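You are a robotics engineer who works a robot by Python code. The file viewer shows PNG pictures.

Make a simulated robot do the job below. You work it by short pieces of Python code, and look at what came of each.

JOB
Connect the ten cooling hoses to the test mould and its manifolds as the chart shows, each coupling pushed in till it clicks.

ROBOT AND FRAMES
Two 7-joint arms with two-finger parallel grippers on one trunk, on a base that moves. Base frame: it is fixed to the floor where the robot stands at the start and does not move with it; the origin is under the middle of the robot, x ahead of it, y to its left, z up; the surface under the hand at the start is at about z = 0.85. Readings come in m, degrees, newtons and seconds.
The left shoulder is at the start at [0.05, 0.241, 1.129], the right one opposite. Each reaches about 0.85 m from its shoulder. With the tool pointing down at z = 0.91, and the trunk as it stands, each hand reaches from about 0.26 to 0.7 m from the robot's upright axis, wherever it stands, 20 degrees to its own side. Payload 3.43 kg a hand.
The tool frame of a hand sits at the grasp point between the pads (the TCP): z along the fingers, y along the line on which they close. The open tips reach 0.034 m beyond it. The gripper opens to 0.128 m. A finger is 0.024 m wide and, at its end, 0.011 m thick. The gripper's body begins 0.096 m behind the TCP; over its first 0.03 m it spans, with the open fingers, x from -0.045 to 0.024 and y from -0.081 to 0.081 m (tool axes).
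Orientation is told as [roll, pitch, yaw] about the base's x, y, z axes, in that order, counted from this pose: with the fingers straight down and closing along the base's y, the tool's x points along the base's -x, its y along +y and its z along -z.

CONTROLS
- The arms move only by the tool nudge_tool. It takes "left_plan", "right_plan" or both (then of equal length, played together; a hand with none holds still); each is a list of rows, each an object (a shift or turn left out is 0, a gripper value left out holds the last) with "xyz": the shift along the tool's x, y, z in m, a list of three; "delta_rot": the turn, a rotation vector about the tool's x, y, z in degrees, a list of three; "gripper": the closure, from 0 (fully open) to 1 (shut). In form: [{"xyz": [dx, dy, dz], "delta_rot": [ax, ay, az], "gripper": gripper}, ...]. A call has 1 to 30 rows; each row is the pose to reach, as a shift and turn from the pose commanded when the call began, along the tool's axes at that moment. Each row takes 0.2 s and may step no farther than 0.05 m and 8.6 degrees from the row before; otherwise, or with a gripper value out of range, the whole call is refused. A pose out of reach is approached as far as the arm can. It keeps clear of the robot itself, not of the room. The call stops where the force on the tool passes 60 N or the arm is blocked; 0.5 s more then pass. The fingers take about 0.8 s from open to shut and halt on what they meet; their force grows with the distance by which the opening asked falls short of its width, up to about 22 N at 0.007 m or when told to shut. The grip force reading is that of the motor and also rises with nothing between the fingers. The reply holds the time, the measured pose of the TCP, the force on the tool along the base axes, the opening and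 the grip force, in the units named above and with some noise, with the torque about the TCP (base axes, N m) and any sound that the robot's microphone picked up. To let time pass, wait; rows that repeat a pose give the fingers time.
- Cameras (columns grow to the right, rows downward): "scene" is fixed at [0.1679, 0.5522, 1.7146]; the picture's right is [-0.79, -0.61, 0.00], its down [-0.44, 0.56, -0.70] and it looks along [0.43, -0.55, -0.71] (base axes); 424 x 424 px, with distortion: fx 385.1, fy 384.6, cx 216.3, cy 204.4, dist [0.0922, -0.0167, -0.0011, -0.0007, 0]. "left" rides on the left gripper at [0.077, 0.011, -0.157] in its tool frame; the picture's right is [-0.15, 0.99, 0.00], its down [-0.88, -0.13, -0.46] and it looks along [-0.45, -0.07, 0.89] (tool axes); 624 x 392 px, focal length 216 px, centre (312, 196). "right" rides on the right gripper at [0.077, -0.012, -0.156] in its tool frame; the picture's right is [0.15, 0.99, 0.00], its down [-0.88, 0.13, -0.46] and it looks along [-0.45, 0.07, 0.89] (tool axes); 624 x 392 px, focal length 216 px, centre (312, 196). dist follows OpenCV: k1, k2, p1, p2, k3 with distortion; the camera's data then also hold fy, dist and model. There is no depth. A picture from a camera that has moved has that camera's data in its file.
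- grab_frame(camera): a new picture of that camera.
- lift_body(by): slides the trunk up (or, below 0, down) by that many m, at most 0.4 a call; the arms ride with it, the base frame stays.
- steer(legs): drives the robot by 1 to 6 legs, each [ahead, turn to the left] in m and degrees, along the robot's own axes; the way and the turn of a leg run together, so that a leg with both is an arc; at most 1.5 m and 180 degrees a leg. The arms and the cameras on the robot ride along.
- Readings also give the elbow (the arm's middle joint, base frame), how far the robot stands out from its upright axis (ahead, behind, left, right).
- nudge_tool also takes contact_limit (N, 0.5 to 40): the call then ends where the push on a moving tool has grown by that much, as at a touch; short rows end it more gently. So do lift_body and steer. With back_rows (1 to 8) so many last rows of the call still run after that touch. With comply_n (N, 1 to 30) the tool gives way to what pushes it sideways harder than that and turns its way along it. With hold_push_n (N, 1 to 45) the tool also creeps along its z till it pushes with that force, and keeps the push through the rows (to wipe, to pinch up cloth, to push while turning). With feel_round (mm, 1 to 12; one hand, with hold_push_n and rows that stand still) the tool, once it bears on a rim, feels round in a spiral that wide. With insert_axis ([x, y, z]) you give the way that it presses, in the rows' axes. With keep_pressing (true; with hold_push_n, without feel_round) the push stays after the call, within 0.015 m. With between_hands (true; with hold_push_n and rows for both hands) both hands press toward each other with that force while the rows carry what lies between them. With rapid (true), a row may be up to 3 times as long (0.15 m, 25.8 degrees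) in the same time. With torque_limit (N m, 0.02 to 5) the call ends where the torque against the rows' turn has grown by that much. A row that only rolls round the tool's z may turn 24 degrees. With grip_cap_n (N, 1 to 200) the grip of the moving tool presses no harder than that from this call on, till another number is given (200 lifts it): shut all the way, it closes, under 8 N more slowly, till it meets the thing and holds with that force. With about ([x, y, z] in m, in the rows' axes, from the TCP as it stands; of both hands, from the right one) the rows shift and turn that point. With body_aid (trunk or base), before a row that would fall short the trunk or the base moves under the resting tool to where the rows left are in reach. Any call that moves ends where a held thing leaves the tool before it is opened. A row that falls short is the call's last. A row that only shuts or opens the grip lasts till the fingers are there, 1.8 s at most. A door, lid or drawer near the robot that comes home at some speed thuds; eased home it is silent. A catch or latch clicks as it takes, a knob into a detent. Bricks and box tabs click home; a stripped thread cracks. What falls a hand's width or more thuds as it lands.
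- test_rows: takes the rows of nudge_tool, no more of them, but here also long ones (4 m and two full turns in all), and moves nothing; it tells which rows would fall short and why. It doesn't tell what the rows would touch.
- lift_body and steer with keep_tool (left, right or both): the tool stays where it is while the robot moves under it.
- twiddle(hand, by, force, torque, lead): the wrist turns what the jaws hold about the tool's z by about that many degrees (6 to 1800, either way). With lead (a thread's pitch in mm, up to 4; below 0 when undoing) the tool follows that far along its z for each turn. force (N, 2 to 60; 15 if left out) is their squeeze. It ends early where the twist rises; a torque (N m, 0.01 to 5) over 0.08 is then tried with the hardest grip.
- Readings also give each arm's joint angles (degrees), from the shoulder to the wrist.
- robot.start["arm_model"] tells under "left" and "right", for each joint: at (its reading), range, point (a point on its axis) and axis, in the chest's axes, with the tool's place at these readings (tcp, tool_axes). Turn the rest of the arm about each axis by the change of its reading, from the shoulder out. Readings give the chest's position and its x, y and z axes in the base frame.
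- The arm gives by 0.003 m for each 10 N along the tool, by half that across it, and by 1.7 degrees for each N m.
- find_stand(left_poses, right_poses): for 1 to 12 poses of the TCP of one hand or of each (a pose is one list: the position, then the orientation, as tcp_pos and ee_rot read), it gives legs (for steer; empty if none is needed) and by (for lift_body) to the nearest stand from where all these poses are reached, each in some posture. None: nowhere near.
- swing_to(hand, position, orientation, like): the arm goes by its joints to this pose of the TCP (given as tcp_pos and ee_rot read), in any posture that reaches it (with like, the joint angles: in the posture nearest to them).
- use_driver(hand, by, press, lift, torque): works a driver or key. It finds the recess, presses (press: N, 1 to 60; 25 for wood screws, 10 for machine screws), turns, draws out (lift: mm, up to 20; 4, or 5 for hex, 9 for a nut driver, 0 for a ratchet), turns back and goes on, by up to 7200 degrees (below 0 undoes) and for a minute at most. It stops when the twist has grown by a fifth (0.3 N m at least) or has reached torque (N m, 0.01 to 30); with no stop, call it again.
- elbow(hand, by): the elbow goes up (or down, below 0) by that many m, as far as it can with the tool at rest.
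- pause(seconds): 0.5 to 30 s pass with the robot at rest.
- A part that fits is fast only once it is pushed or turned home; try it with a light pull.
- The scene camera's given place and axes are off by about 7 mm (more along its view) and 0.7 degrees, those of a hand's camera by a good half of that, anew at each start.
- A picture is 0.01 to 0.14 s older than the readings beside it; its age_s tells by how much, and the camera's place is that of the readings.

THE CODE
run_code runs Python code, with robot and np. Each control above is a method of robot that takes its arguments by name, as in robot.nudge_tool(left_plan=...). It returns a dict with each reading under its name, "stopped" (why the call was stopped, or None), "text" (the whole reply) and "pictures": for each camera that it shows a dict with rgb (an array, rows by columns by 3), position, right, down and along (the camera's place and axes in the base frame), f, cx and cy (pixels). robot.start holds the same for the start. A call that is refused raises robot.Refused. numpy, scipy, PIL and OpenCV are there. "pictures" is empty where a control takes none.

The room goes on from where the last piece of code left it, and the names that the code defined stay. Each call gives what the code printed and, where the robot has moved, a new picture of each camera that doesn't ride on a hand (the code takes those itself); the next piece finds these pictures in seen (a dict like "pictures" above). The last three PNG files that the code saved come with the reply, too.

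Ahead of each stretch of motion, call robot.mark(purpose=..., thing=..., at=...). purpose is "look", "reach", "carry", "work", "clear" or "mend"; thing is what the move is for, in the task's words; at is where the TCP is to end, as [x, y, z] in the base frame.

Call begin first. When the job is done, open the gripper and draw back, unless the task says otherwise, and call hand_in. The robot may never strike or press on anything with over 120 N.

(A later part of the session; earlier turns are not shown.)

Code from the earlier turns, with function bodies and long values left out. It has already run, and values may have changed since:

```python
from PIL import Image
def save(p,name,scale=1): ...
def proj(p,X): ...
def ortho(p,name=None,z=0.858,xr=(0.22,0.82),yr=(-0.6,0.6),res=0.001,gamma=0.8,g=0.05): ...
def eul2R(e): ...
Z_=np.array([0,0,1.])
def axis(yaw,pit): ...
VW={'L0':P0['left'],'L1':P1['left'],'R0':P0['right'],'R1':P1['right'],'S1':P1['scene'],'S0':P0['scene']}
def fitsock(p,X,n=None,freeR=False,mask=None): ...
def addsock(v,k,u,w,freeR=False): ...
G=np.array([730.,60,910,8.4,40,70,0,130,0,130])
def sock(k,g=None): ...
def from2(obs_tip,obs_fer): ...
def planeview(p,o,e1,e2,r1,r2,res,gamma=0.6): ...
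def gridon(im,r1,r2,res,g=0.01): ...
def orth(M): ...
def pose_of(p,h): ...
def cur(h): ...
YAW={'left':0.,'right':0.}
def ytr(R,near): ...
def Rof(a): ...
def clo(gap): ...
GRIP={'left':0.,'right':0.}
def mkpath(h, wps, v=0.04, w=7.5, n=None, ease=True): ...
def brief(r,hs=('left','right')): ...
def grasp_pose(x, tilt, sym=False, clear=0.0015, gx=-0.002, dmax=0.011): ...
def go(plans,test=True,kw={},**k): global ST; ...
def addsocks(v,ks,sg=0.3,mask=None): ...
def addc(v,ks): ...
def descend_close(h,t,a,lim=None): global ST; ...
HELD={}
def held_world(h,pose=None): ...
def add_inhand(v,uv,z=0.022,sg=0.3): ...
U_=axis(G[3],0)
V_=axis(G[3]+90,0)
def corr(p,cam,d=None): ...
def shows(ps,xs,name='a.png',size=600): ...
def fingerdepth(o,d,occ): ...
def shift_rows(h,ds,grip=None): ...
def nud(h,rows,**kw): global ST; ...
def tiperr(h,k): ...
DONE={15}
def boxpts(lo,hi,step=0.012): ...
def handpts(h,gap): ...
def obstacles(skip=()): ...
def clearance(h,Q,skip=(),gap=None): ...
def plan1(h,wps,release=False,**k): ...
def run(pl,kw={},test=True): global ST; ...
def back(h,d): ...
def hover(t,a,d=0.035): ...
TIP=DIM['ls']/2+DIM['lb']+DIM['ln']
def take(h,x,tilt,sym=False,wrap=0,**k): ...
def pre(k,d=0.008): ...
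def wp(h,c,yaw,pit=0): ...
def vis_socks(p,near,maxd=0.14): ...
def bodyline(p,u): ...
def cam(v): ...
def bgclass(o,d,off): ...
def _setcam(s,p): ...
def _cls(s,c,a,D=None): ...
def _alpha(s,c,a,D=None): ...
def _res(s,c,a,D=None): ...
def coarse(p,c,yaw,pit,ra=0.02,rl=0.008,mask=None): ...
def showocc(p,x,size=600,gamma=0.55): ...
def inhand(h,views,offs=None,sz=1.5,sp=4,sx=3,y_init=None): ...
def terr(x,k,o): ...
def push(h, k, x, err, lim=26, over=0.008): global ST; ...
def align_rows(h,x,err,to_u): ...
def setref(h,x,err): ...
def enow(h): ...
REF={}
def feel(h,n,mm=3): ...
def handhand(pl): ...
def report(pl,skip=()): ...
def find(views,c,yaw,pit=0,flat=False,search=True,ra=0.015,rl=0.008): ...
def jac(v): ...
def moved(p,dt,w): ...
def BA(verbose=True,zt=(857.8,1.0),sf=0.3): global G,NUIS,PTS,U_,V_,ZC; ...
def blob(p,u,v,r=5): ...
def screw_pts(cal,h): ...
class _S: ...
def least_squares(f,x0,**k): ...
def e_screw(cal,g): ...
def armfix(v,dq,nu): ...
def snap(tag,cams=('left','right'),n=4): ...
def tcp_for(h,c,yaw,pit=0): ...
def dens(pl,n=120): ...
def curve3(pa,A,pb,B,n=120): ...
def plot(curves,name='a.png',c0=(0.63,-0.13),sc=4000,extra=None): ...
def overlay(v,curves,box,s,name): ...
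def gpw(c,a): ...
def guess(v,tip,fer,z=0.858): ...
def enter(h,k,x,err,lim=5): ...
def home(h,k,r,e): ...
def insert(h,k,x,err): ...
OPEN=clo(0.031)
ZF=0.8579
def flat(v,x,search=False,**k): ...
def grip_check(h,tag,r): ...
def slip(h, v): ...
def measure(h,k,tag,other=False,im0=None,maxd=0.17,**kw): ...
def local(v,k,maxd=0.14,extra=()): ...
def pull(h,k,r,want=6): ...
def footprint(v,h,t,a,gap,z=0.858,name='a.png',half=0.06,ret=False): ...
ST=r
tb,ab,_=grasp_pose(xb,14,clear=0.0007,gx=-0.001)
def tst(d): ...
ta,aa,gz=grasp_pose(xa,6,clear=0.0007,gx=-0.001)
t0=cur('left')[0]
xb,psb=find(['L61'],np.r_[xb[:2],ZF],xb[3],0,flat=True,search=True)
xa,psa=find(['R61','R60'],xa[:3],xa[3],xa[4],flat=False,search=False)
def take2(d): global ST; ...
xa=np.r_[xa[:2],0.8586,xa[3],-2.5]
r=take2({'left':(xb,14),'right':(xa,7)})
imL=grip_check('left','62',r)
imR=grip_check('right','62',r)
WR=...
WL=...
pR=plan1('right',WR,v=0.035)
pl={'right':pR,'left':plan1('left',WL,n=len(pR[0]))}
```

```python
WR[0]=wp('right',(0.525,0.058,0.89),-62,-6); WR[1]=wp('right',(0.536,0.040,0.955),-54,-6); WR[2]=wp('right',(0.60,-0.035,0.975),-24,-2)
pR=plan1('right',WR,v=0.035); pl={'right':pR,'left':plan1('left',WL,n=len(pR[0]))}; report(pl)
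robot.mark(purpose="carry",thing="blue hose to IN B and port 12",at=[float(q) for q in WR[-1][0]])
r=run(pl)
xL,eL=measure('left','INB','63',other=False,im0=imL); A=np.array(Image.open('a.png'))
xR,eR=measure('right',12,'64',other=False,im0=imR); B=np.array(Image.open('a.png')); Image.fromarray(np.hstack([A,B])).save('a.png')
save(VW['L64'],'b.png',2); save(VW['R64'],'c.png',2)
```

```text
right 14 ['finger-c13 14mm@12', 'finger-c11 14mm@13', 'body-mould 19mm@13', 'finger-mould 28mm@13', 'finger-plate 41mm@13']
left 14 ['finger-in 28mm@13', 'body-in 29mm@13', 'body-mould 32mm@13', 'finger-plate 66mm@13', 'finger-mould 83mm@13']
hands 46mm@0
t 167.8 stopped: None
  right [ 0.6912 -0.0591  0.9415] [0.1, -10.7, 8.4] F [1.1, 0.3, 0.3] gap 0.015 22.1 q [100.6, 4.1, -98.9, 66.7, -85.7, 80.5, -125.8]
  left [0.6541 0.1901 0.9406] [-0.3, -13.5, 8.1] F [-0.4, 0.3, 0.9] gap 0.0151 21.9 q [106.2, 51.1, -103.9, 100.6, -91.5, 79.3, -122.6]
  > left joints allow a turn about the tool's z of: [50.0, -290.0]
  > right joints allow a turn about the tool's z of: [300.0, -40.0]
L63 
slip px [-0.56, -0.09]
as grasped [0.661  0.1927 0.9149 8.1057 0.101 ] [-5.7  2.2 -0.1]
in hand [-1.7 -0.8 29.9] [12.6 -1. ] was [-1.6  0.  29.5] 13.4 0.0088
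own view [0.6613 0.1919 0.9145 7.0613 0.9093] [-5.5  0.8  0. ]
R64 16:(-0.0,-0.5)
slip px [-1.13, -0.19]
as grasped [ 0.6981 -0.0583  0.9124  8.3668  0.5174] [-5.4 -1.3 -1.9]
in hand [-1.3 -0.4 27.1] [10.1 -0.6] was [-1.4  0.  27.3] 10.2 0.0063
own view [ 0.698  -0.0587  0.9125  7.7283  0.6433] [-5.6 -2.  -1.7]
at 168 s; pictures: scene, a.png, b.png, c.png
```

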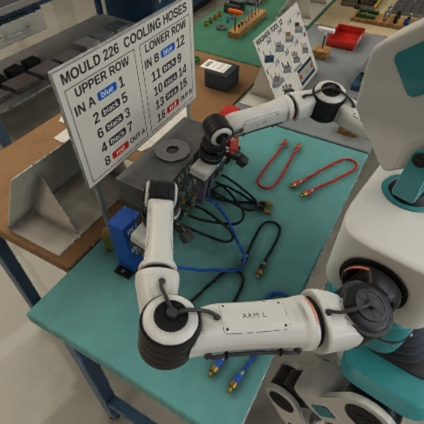

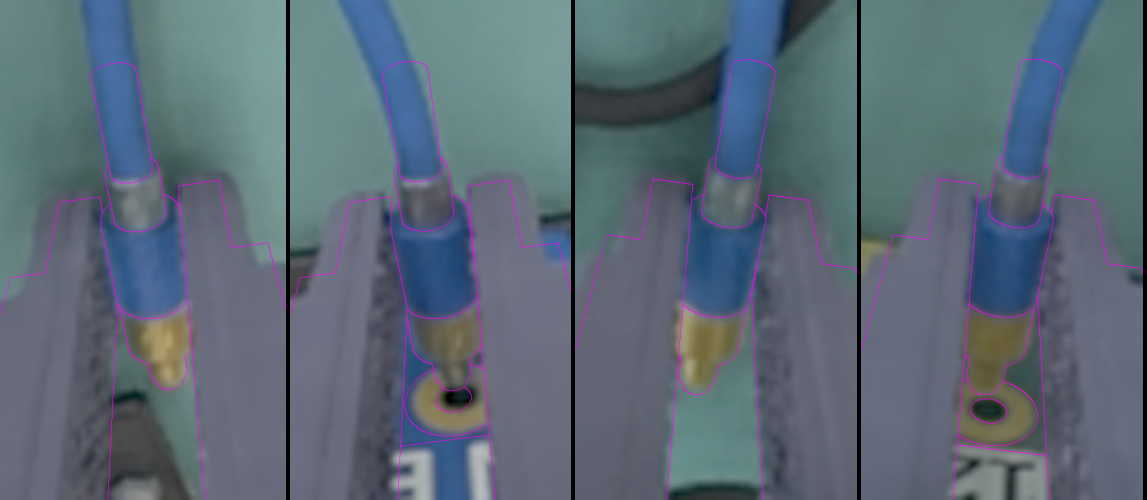

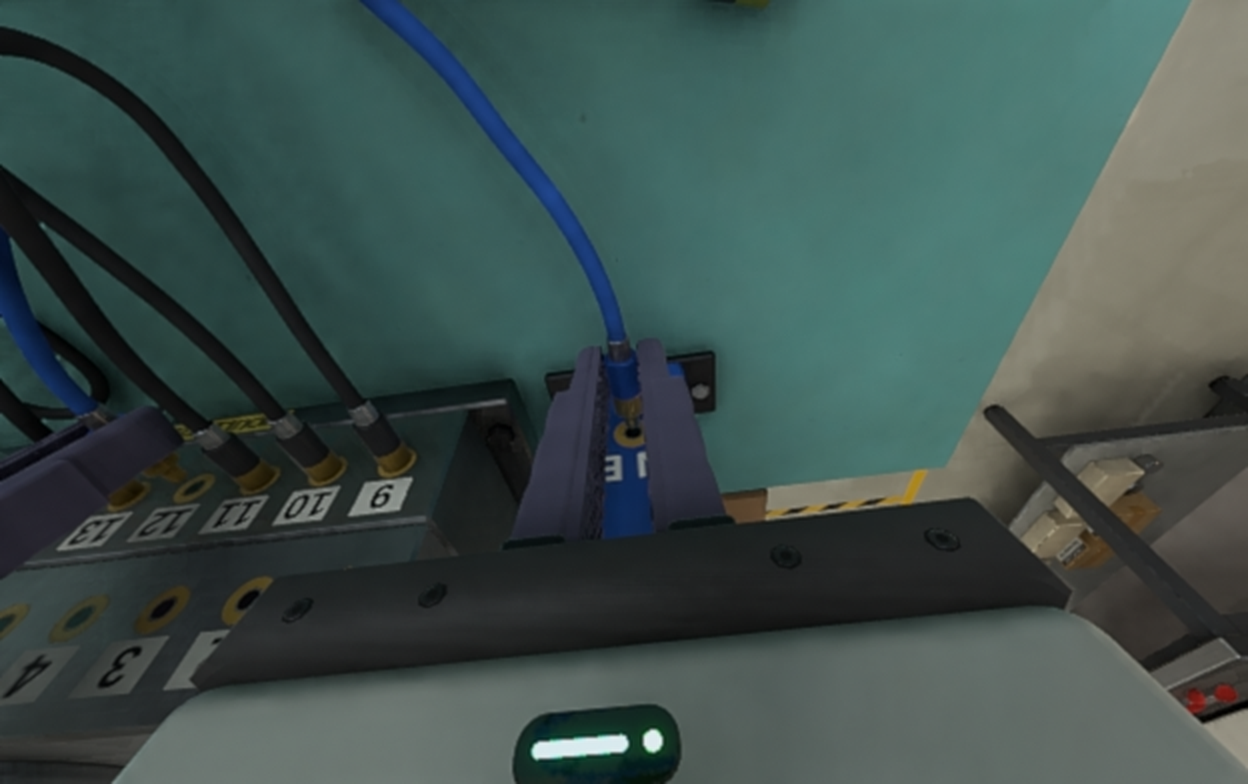

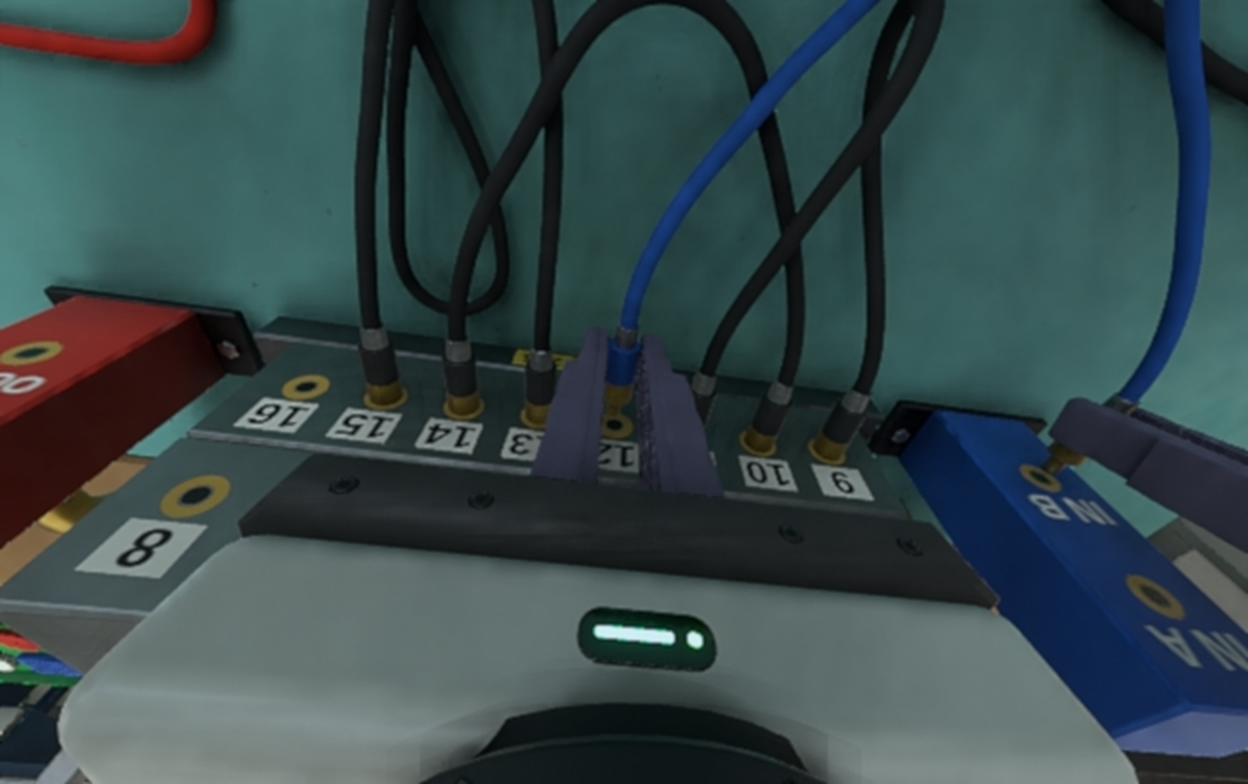

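```python
for v in ('L64','R64'):
    for j in ('INB',12,'INA',3,4,8,16):
        try:
            Xc,uv,e,_=fitsock(cam(v),sock(j)); d=Xc-sock(j); print(v,j,np.round([d@V_*1e3,d[2]*1e3],1),round(e,4),np.round(uv,1))
        except Exception as ex: print(v,j,'-')
ims=[]
for h,k in (('left','INB'),('right',12)):
    x0=held_world(h)
    for v in ('L64','R64'):
        p=cam(v); p['off']=np.zeros(3); ims.append(showocc(p,x0,500))
Image.fromarray(np.hstack(ims)).save('a.png')
```

```text
L64 INB [ 1.2 -0.2] 0.0208 [315.9 215.9]
L64 12 [-0.4 -0.9] 0.0045 [ 96.7 243.6]
L64 INA [-0.2 -0.2] 0.0033 [318.5 278.1]
L64 3 [ 0.3 -0.2] 0.0068 [ 81.1 304. ]
L64 4 [ 0.1 -0.3] 0.0029 [ 39.5 308.4]
L64 8 -
L64 16 -
R64 INB [-1.1 -0.3] 0.0097 [519.8 238.5]
R64 12 [ 0.3 -0.5] 0.0169 [307.1 212.1]
R64 INA [-0.7 -0.5] 0.0077 [577.5 297.9]
R64 3 [-0.1 -0.2] 0.0008 [350.6 274.3]
R64 4 [-4.9  0.2] 0.0009 [297.2 269.1]
R64 8 [ 0.3 -0.8] 0.007 [ 98.  247.1]
R64 16 [-0.  -0.5] 0.0052 [152.6 193. ]
at 168 s; pictures: a.png
```

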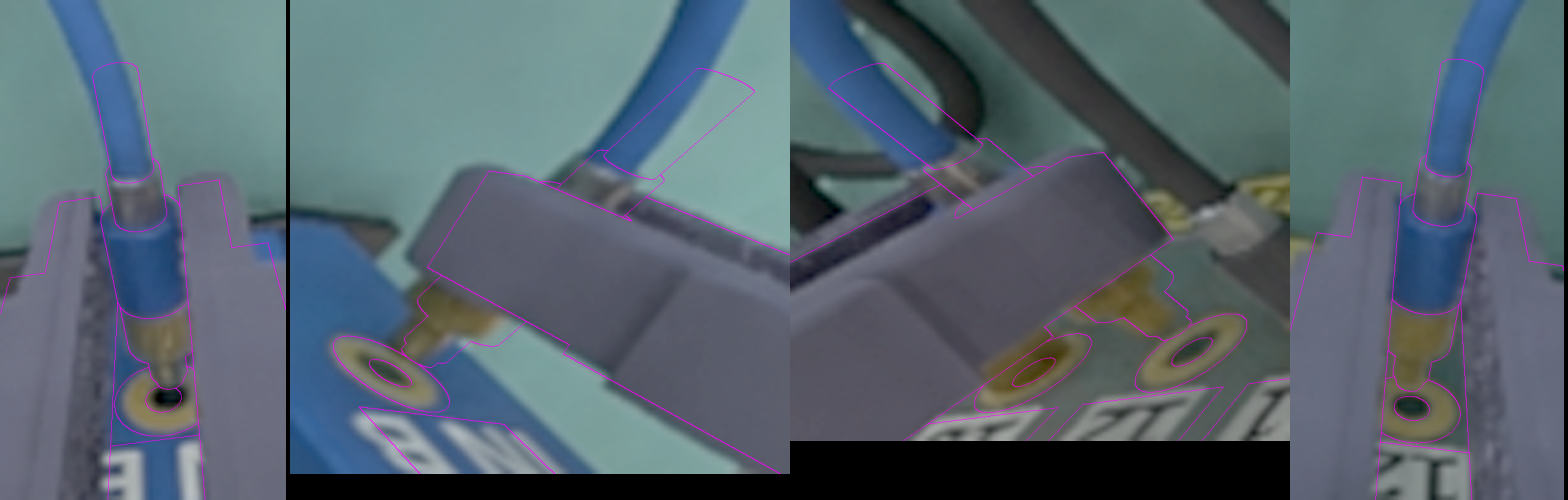

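```python
def off(a,b): return (a*V_+b*Z_)*1e-3
ims=[]
oL=off(0.9,-0.2); y,xL,ps=inhand('left',['L64','R64'],[oL,off(-1.1,-0.3)],sz=1.0,sp=3); eL=terr(xL,'INB',oL); print(xL,eL.round(1),terr(held_world('left'),'INB',oL).round(1)); ims+=[showocc(p,xL,500) for p in ps]
oR=off(0.3,-0.5); y,xR,ps=inhand('right',['R64','L64'],[oR,off(-0.4,-0.9)],sz=1.0,sp=3); eR=terr(xR,12,oR); print(xR,eR.round(1),terr(held_world('right'),12,oR).round(1)); ims+=[showocc(p,xR,500) for p in ps]
Image.fromarray(np.hstack(ims)).save('a.png')
```

```text
in hand [-1.8 -0.8 30.1] [12.2 -1.1] was [-1.6  0.  29.5] 13.4 0.0095
[0.6615 0.1919 0.9144 6.9829 1.345 ] [-5.3 -0.1  0.4] [-5.7  1.3  0.1]
in hand [ 0.3 -0.6 24.9] [11.9 -0.6] was [-1.4  0.  27.3] 10.2 0.0071
[ 0.6961 -0.0592  0.9144  7.766  -1.188 ] [-7.5 -2.6 -0.8] [-5.4 -1.6 -1.9]
at 168 s; pictures: a.png
```

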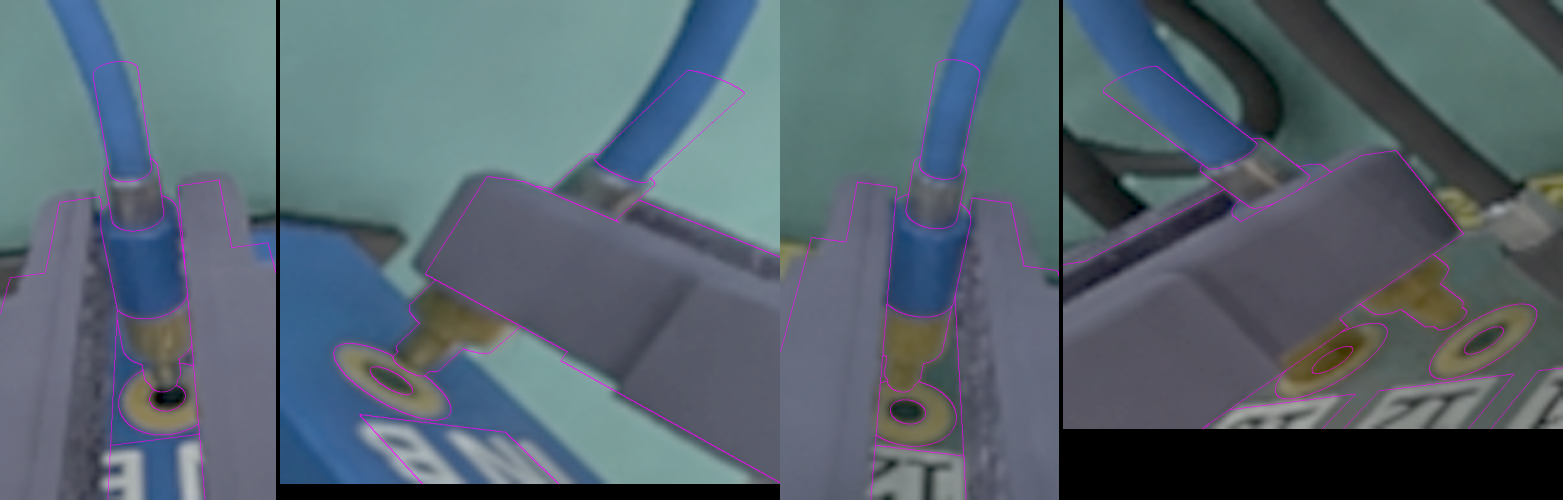

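```python
xR=np.r_[xR[:3],8.0,-0.6]; eR=np.array([-7.0,-2.4,-1.1]); setref('right',xR,eR)
def fromref(h):
    t,R=cur(h); tp,al,s=REF[h]; a=R@al; tip=t+R@tp; d=tip-s
    return np.r_[tip-TIP*a,np.degrees(np.arctan2(a[1],a[0])),np.degrees(np.arcsin(a[2]))],np.array([d@U_,d@V_,d[2]])*1e3
xL=np.r_[xL[:3],7.8,0.6]; eL=np.array([-5.4,0.5,0.2])
ok=insert('left','INB',xL,eL); print(ok,DONE); print(fromref('right'))
```

```text
t 168.8 stopped: None
  left [0.6634 0.1912 0.943 ] [-0.4, -13.2, 8.1] F [-4.1, 0.5, 1.1] gap 0.0151 21.2 q [105.8, 49.9, -103.6, 97.8, -90.9, 79.4, -124.2]
  > left joints allow a turn about the tool's z of: [40.0, -290.0]
entered [ 3.7 -2.  -0.1 -0.6  0.4]
t 170.1 stopped: None
  left [0.673  0.1922 0.943 ] [-0.1, -12.2, 8.2] F [-17.7, -1.9, -0.3] gap 0.0151 21.8 q [105.1, 47.9, -103.3, 93.6, -89.6, 80.1, -126.8]
  > left joints allow a turn about the tool's z of: [40.0, -290.0]
  > heard: snap
pressed [12.5 -2.5 -0.9 -0.7 -0.9]
t 170.8 stopped: None
  left [0.6712 0.1915 0.9435] [-0.3, -13.9, 8.2] F [8.4, 2.1, -3.5] gap 0.0151 21.9 q [105.3, 49.5, -103.2, 96.8, -91.6, 79.0, -124.6]
  > left joints allow a turn about the tool's z of: [40.0, -290.0]
pull 8.6 N moved 0.9 mm HOLDS
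[14.4 -1.2 -0.6 -0.5  1.1]
True {'INB', 9, 10, 11, 13, 14, 15}
(array([ 0.6974, -0.0601,  0.9145,  7.8433, -0.989 ]), array([-5.8563, -3.5354, -1.2256]))
at 171 s; pictures: scene
```

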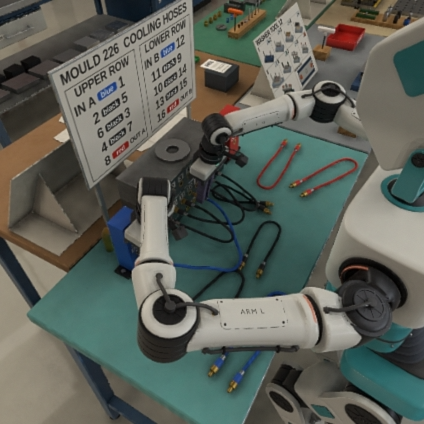

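```python
snap('65')
def tgt(v,k):
    Xc,uv,e,_=fitsock(cam(v),sock(k)); d=Xc-sock(k); print(v,k,np.round([d@V_*1e3,d[2]*1e3],1),round(e,4)); return d
oR=tgt('R65',12); o2=tgt('L65',12); tgt('R65',16); tgt('R65',8)
y,xR,ps=inhand('right',['R65','L65'],[oR,o2],sz=1.0,sp=3); eR=terr(xR,12,oR); print(xR,eR.round(1),terr(held_world('right'),12,oR).round(1))
Image.fromarray(np.hstack([showocc(p,xR,500) for p in ps])).save('a.png')
```

```text
R65 12 [-0.6 -0. ] 0.0159
L65 12 [2.9 1.2] 0.0053
R65 16 [-0.7 -0.3] 0.0051
R65 8 [-0.5 -0.7] 0.0072
in hand [-0.1 -0.6 25.2] [12.2 -1.1] was [-1.4  0.  27.3] 10.2 0.0072
[ 0.6978 -0.0601  0.9143  7.1062 -1.8439] [-6.  -3.1 -1.8] [-4.3 -1.8 -2.5]
at 171 s; pictures: a.png
```

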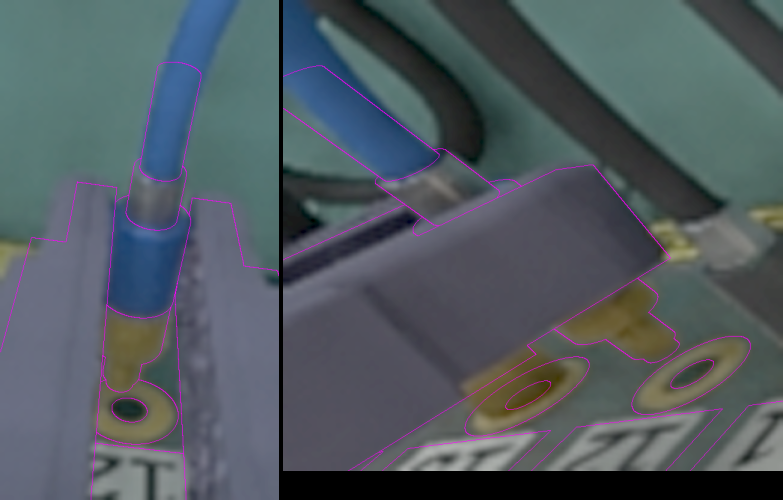

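```python
xR=np.r_[xR[:3],7.6,-1.2]; eR=np.array([-5.8,-2.7,-1.8])
ok=insert('right',12,xR,eR); print(ok,DONE)
snap('66',('left','right','scene')); save(VW['S66'],'a.png',2); save(VW['R66'],'b.png',2)
```

```text
t 172.1 stopped: None
  right [ 0.6947 -0.0567  0.9419] [0.1, -11.4, 9.2] F [-0.7, 0.5, 0.0] gap 0.015 22.8 q [100.6, 3.9, -98.7, 66.5, -86.1, 79.9, -126.5]
  > right joints allow a turn about the tool's z of: [300.0, -40.0]
aligned [-3.6 -0.2  0.7  0.3 -0.1]
t 173.1 stopped: None
  right [ 0.7018 -0.0571  0.9407] [0.2, -11.1, 9.0] F [-4.5, -1.0, 0.2] gap 0.015 22.0 q [100.2, 2.7, -98.7, 63.4, -85.8, 80.3, -128.5]
  > right joints allow a turn about the tool's z of: [300.0, -40.0]
entered [ 3.7 -1.6  1.4  0.2 -0.4]
t 174.2 stopped: None
  right [ 0.7114 -0.0537  0.9404] [-0.2, -9.9, 9.1] F [-19.1, -5.9, -0.3] gap 0.0151 22.1 q [99.6, 0.0, -98.5, 57.1, -84.9, 81.6, -132.0]
  > right joints allow a turn about the tool's z of: [300.0, -40.0]
  > heard: snap
pressed [12.7  0.4  0.7  0.  -1.5]
t 174.8 stopped: None
  right [ 0.7106 -0.0552  0.94  ] [0.2, -11.9, 9.0] F [8.8, 2.5, -5.5] gap 0.015 21.8 q [100.0, 2.3, -98.7, 62.0, -86.4, 79.7, -129.1]
  > right joints allow a turn about the tool's z of: [300.0, -40.0]
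pull 9.1 N moved -0.4 mm HOLDS
[13.2  1.2  0.4  0.2  0.5]
True {'INB', 9, 10, 11, 12, 13, 14, 15}
at 175 s; pictures: scene, a.png, b.png
```

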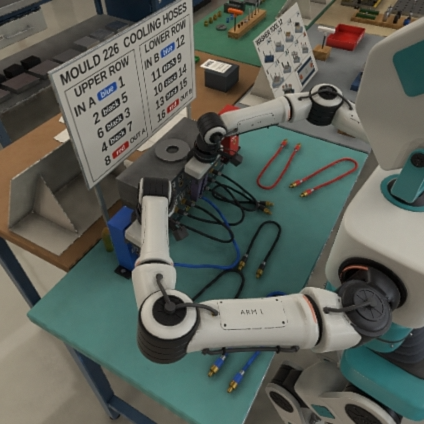

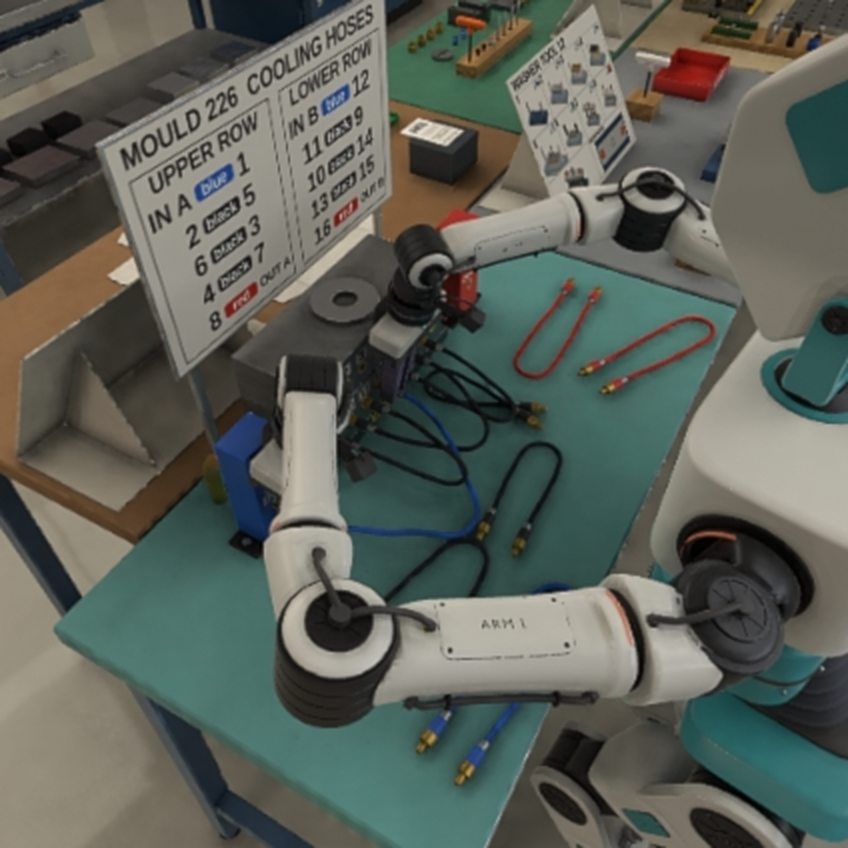

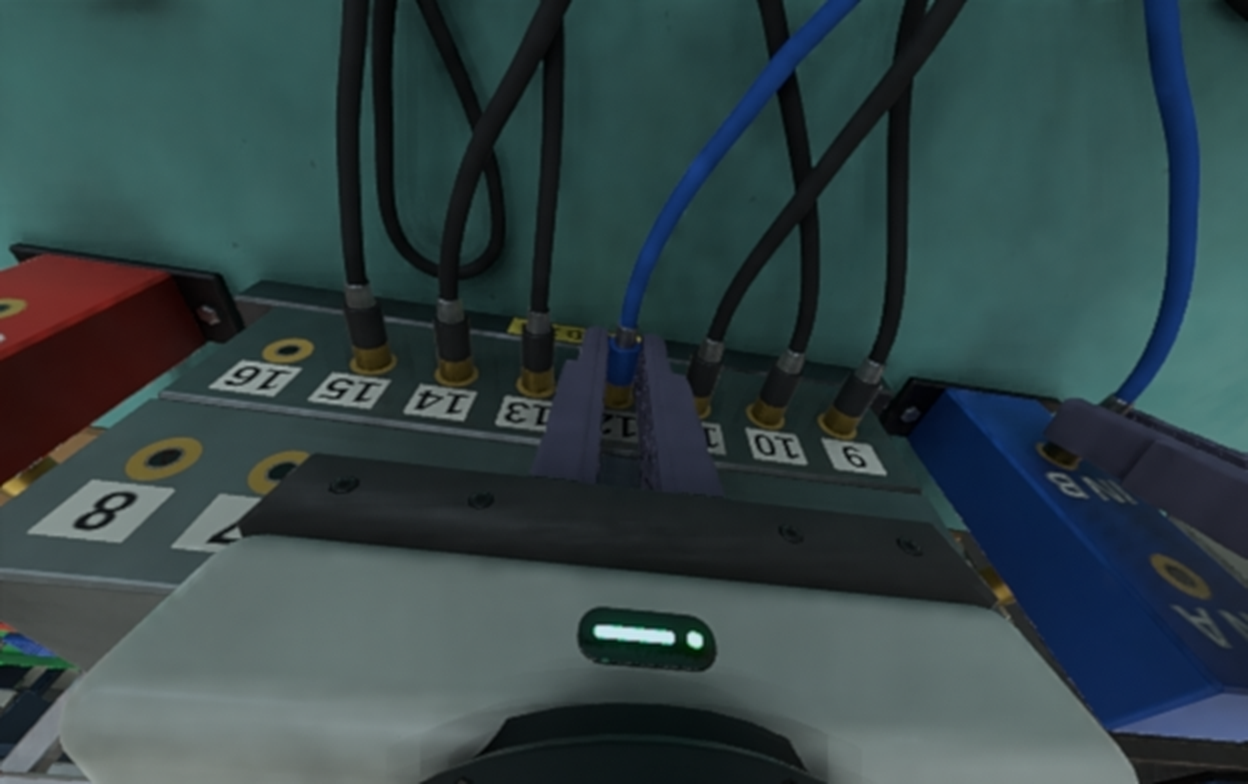

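```python
c,yw=guess('R60',(302,95),(264,91)); xr2b,p1=find(['R60'],np.r_[c[:2],ZF],yw,0,flat=True,search=True)
c,yw=guess('R60',(304,49),(264,44)); xr2a,p2=find(['R60'],np.r_[c[:2],ZF],yw,0,flat=True,search=True)
ortho(cam('S66'),'a.png',z=0.857,xr=(0.30,0.82),yr=(-0.68,0.40),res=0.0008,gamma=0.6,g=0.05)
for x in (xr2b,xr2a):
    for yw in (73,66,60,54,48):
        t,a,_=grasp_pose(np.r_[x[:3],yw,0],14,clear=0.0007,gx=-0.001)
        pl=plan1('right',[back('right',0.036),(np.array([0.62,-0.2,1.0]),(20,12),None),(hover(t,a,0.04),a,None),(t,a,None)])
        print(x[:2].round(3),yw,robot.test_rows(right_plan=pl[0])['text'][:170])
```

```text
found [ 0.5296 -0.3467  0.8579 72.39    0.    ] 0.0066
found [ 0.4802 -0.3308  0.8579 72.2815  0.    ] 0.0073
[ 0.53  -0.347] 73 right hand would fall short: row 11, 12, 13, 14, 15 (row 11: joint 7 at its end (1 is at the shoulder); short by 0.022 m and 7.0 degrees; another posture of the arm reach
[ 0.53  -0.347] 66 right hand would fall short: row 10, 11, 12, 13, 14 (row 10: joint 7 at its end (1 is at the shoulder); short by 0.003 m and 1.0 degrees; another posture of the arm reach
[ 0.53  -0.347] 60 right hand would fall short: row 11, 12, 13, 14 (row 11: joint 7 at its end (1 is at the shoulder); short by 0.019 m and 4.0 degrees; another posture of the arm reaches t
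[ 0.53  -0.347] 54 right hand would fall short: row 11, 12, 13 (row 11: joint 7 at its end (1 is at the shoulder); short by 0.036 m and 6.0 degrees; another posture of the arm reaches the l
[ 0.53  -0.347] 48 right hand would fall short: row 11, 12, 13 (row 11: joint 7 at its end (1 is at the shoulder); short by 0.013 m and 2.0 degrees; another posture of the arm reaches the l
[ 0.48  -0.331] 73 right hand would fall short: row 11, 12, 13, 14, 15 (row 11: joint 7 at its end (1 is at the shoulder); short by 0.014 m and 4.0 degrees; another posture of the arm reach
[ 0.48  -0.331] 66 right hand would fall short: row 11, 12, 13, 14 (row 11: joint 7 at its end (1 is at the shoulder); short by 0.019 m and 5.0 degrees; another posture of the arm reaches t
[ 0.48  -0.331] 60 right hand would fall short: row 11, 12, 13, 14 (row 11: joint 7 at its end (1 is at the shoulder); short by 0.004 m and 1.0 degrees; another posture of the arm reaches t
[ 0.48  -0.331] 54 right hand would fall short: row 11, 12, 13 (row 11: joint 7 at its end (1 is at the shoulder); short by 0.015 m and 2.0 degrees; another posture of the arm reaches the l
[ 0.48  -0.331] 48 every row is in reach
at 175 s; pictures: scene, a.png
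```

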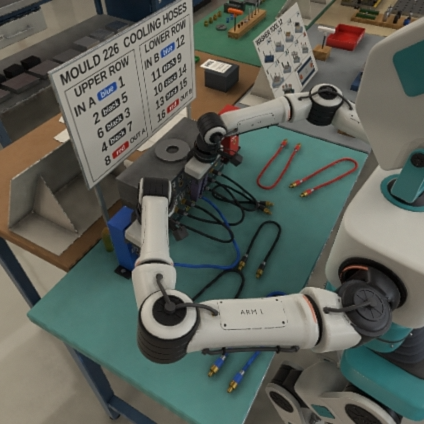

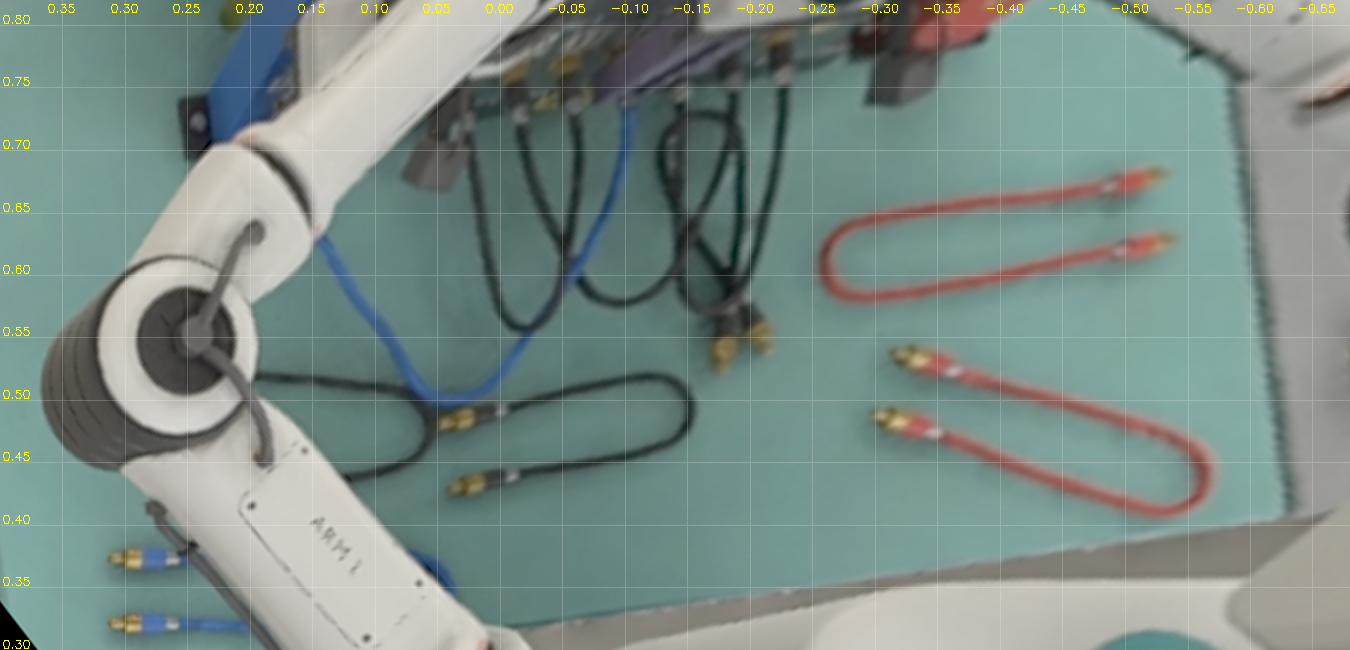

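```python
def camat(h,t,a):
    v=h[0].upper()+'66'; p=dict(cam(v)); t0,R0_=pose_of(VW[v],h); M=Rof((list(a)+[0])[:3])@R0_.T
    p['position']=np.array(t)+M@(p['position']-t0)
    for k in ('right','down','along'): p[k]=M@p[k]
    return p
for t,a in (((0.5975,-0.311,1.023),(-20,5)),((0.60,-0.36,1.06),(-10,10)),((0.60,-0.36,1.06),(0,15)),((0.62,-0.36,1.06),(10,20)),((0.58,-0.36,1.08),(-20,10)),((0.60,-0.37,1.05),(0,5))):
    p=camat('right',t,a); out=[]
    for k in (2,3,5,6):
        u,v=proj(p,sock(k)-0.01*U_)[0]; out.append('%d:(%.0f,%.0f|%.0f)'%(k,u,v,bodyline(p,np.array([u]))[0]))
    tl,al_=tcp_for('left',pre(6,-0.012),G[3])
    print(t,a,out,handhand({'left':([0],np.array([np.r_[tl,al_,0,1]])),'right':([0],np.array([np.r_[t,a,0,1]]))}))
```

```text
(0.5975, -0.311, 1.023) (-20, 5) ['2:(630,212|400)', '3:(588,222|400)', '5:(510,239|262)', '6:(475,247|258)'] hands 28mm@0
(0.6, -0.36, 1.06) (-10, 10) ['2:(592,224|400)', '3:(560,227|400)', '5:(498,233|260)', '6:(469,236|257)'] hands 67mm@0
(0.6, -0.36, 1.06) (0, 15) ['2:(542,246|400)', '3:(517,246|263)', '5:(466,244|257)', '6:(440,244|254)'] hands 72mm@0
(0.62, -0.36, 1.06) (10, 20) ['2:(506,251|261)', '3:(485,248|259)', '5:(442,242|254)', '6:(420,239|252)'] hands 75mm@0
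(0.58, -0.36, 1.08) (-20, 10) ['2:(618,187|400)', '3:(582,195|400)', '5:(515,209|262)', '6:(484,216|259)'] hands 76mm@0
(0.6, -0.37, 1.05) (0, 5) ['2:(559,268|400)', '3:(532,268|264)', '5:(479,267|258)', '6:(453,267|255)'] hands 71mm@0
at 175 s; pictures: none, as the robot has not moved
```

```python
c,yw=guess('L61',(250,60),(194,80)); xB2,_=find(['L61'],np.r_[c[:2],ZF],yw,0,flat=True,search=True)
tt,aa,_=grasp_pose(xB2,14,clear=0.0007,gx=-0.001)
WL=[back('left',0.036),(np.array([0.60,0.20,0.975]),(30,14),None),(hover(tt,aa,0.04),aa,None)]
WR=[back('right',0.036),(np.array([0.655,-0.10,1.02]),(5,11),None),(np.array([0.615,-0.26,1.055]),(-8,10),None),(np.array([0.60,-0.36,1.06]),(-13,10),None)]
pl={'left':plan1('left',WL,release=True),'right':plan1('right',WR,release=True)}; report(pl,skip=(12,'INB'))
robot.mark(purpose="reach",thing="coupling of the black hose for 2-5",at=[float(q) for q in tt])
r=run(pl); snap('67',('left','right','scene')); save(VW['L67'],'b.png',2); save(VW['R67'],'c.png',2)
xB2=flat('L67',xB2,search=True); tt,aa,_=grasp_pose(xB2,14,clear=0.0007,gx=-0.001); footprint('L67','left',tt,aa,0.031)
```

```text
found [ 0.5236  0.2245  0.8579 85.0482  0.    ] 0.0058
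left 14 ['finger-in 14mm@0', 'body-mould 37mm@0', 'body-in 37mm@0', 'finger-mould 71mm@0', 'finger-plate 71mm@0']
right 12 ['finger-c11 7mm@0', 'finger-c13 9mm@0', 'finger-mould 11mm@0', 'body-mould 27mm@0', 'finger-c10 46mm@0']
hands 88mm@0
t 179.9 stopped: None
  left [0.5193 0.2061 0.9261] [0.5, -14.3, 85.4] F [-0.2, 0.4, 0.2] gap 0.0311 0.1 q [108.6, 55.2, -106.7, 121.0, -88.6, 96.0, -31.0]
  right [ 0.5958 -0.3614  1.0634] [-0.2, -9.6, -13.2] F [0.5, -0.6, 0.0] gap 0.031 0.1 q [117.9, 54.8, -95.1, 102.9, -78.9, 99.2, -118.7]
  > left joints allow a turn about the tool's z of: [140.0, -200.0]
  > right joints allow a turn about the tool's z of: [290.0, -50.0]
found [ 0.5241  0.2225  0.8579 83.6518  0.    ] 0.0046
at 180 s; pictures: scene, b.png, c.png, a.png
```

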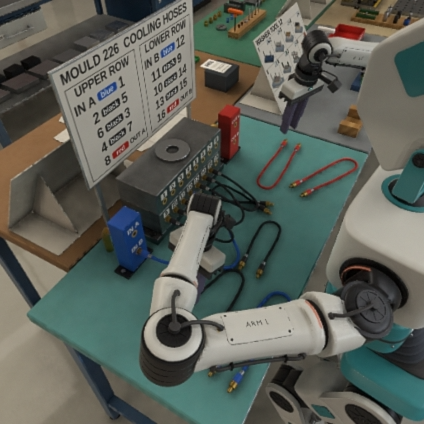

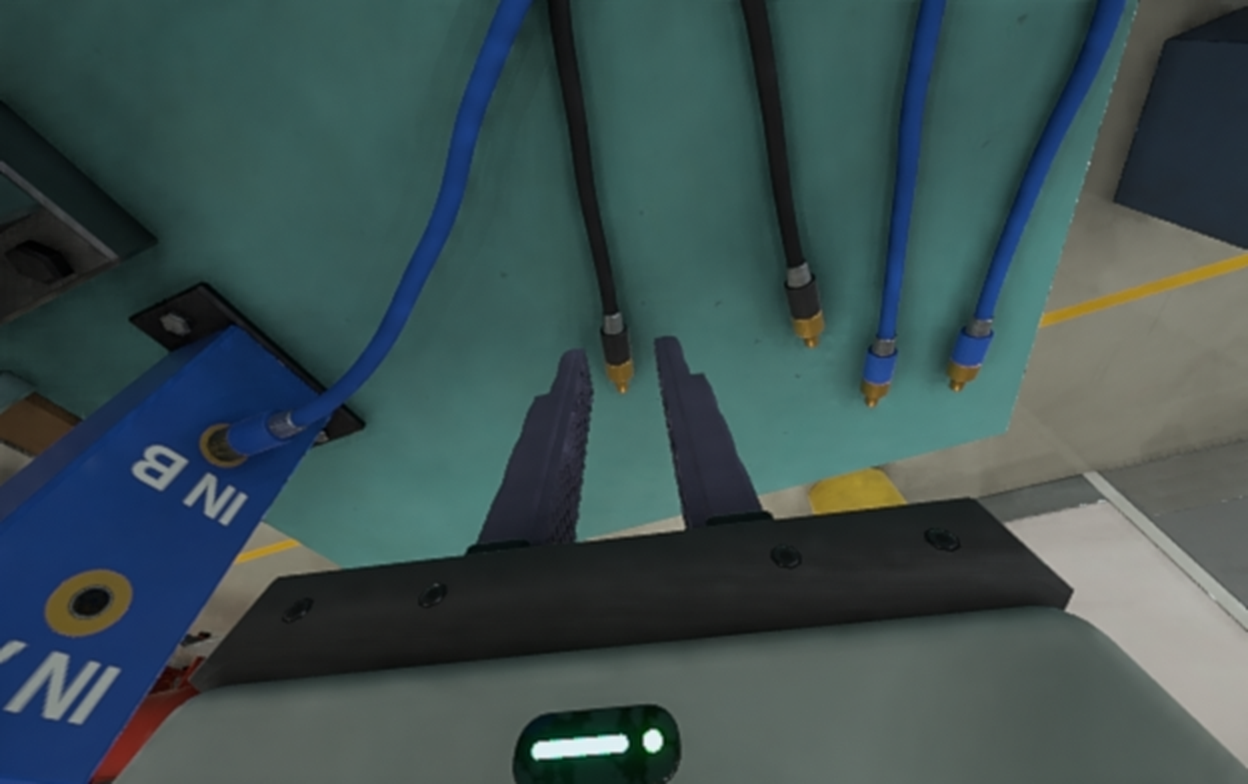

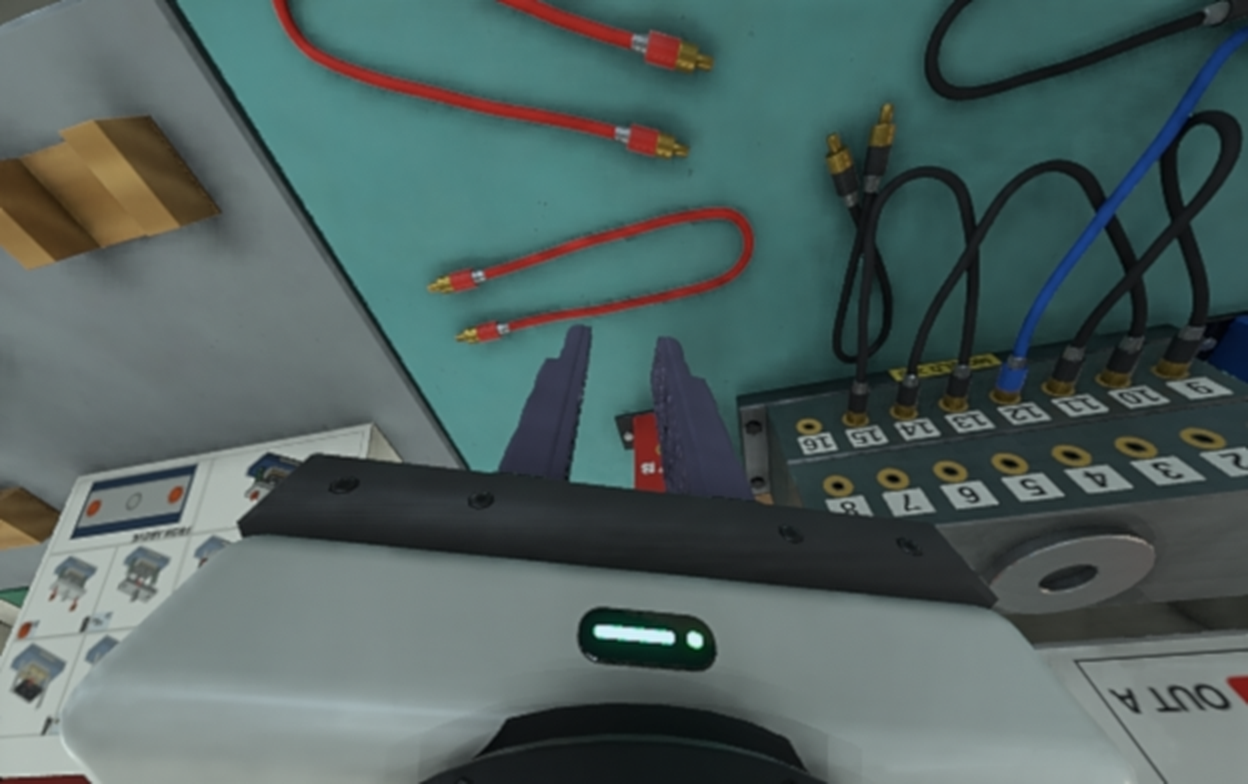

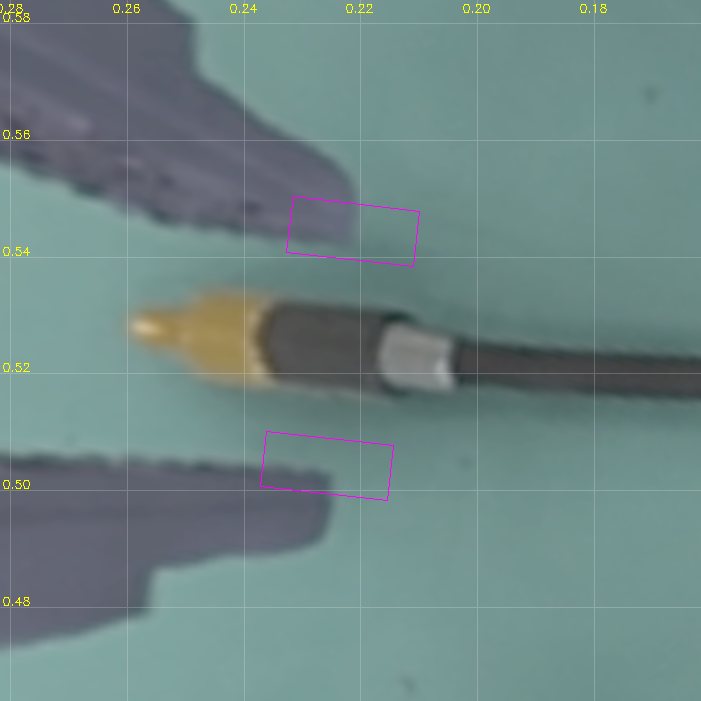

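```python
h='left'; k=2
r=take(h,xB2,14,clear=0.0007); im0=grip_check(h,'68',r)
W=[wp(h,(0.526,0.245,0.89),83),wp(h,(0.535,0.255,0.975),74),wp(h,(0.59,0.16,1.025),42),wp(h,pre(k,0.040)+0.02*V_+[0,0,0.015],16),wp(h,pre(k,0.015)+[0,0,0.002],G[3]),wp(h,pre(k,0.005),G[3])]
pl={h:plan1(h,W)}; report(pl)
robot.mark(purpose="carry",thing="black hose 2-5: first coupling to port 2",at=[float(q) for q in W[-1][0]])
r=run(pl); x,err=measure(h,k,'69',other=True,im0=im0); save(VW['S69'] if 'S69' in VW else VW['R69'],'c.png',2); save(VW['L69'],'b.png',2)
```

```text
t 181.6 stopped: None
  left [0.5235 0.2165 0.8869] [0.1, -13.8, 83.5] F [0.3, 0.3, 0.7] gap 0.0148 22.5 q [104.8, 56.4, -110.4, 120.6, -94.5, 90.7, -33.4]
  > left joints allow a turn about the tool's z of: [130.0, -200.0]
in tool [-0.0011  0.0013  0.03  ] [-0.9703  0.0037  0.2421]
(array([-0.0011,  0.    ,  0.03  ]), np.float64(14.008735390711745), False)
in hand [-2.4 -0.1 30. ] [14.2 -0. ] was [-1.1  0.  30. ] 14.0 0.0071
left 14 ['finger-mould 29mm@13', 'finger-c10 55mm@13', 'finger-c9 57mm@13', 'finger-c11 57mm@13', 'finger-c12 77mm@13']
hands 206mm@12
t 184.9 stopped: None
  left [0.6756 0.0248 1.0141] [-0.4, -14.2, 8.6] F [-0.3, 1.2, -0.6] gap 0.0147 22.4 q [108.7, 23.8, -95.8, 85.8, -86.3, 87.8, -110.2]
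  > left joints allow a turn about the tool's z of: [60.0, -280.0]
L69 4:(-1.4,-0.9) 5:(-1.6,-1.0) 6:(-1.8,-1.0)
slip px [0.11, 0.06]
as grasped [0.6842 0.0243 0.9858 8.4004 0.1279] [-7.1  3.9  1.7]
in hand [-2.2  0.1 29.9] [14.4 -1. ] was [-2.4  0.  30. ] 14.2 0.0066
own view [ 0.684   0.0244  0.9858  7.4319 -0.0751] [-7.3  3.5  1.6]
R69 2:(0.9,0.4) 3:(0.5,0.3) 4:(0.6,0.2) 5:(0.7,0.1) 6:(0.7,0.2)
in hand [-2.7 -0.  31. ] [13.5 -0.8] was [-2.4  0.  30. ] 14.2 0.0071
two views [0.6847 0.0244 0.9849 7.57   0.8059] [-6.6  3.4  1.2]
at 185 s; pictures: scene, a.png, c.png, b.png
```

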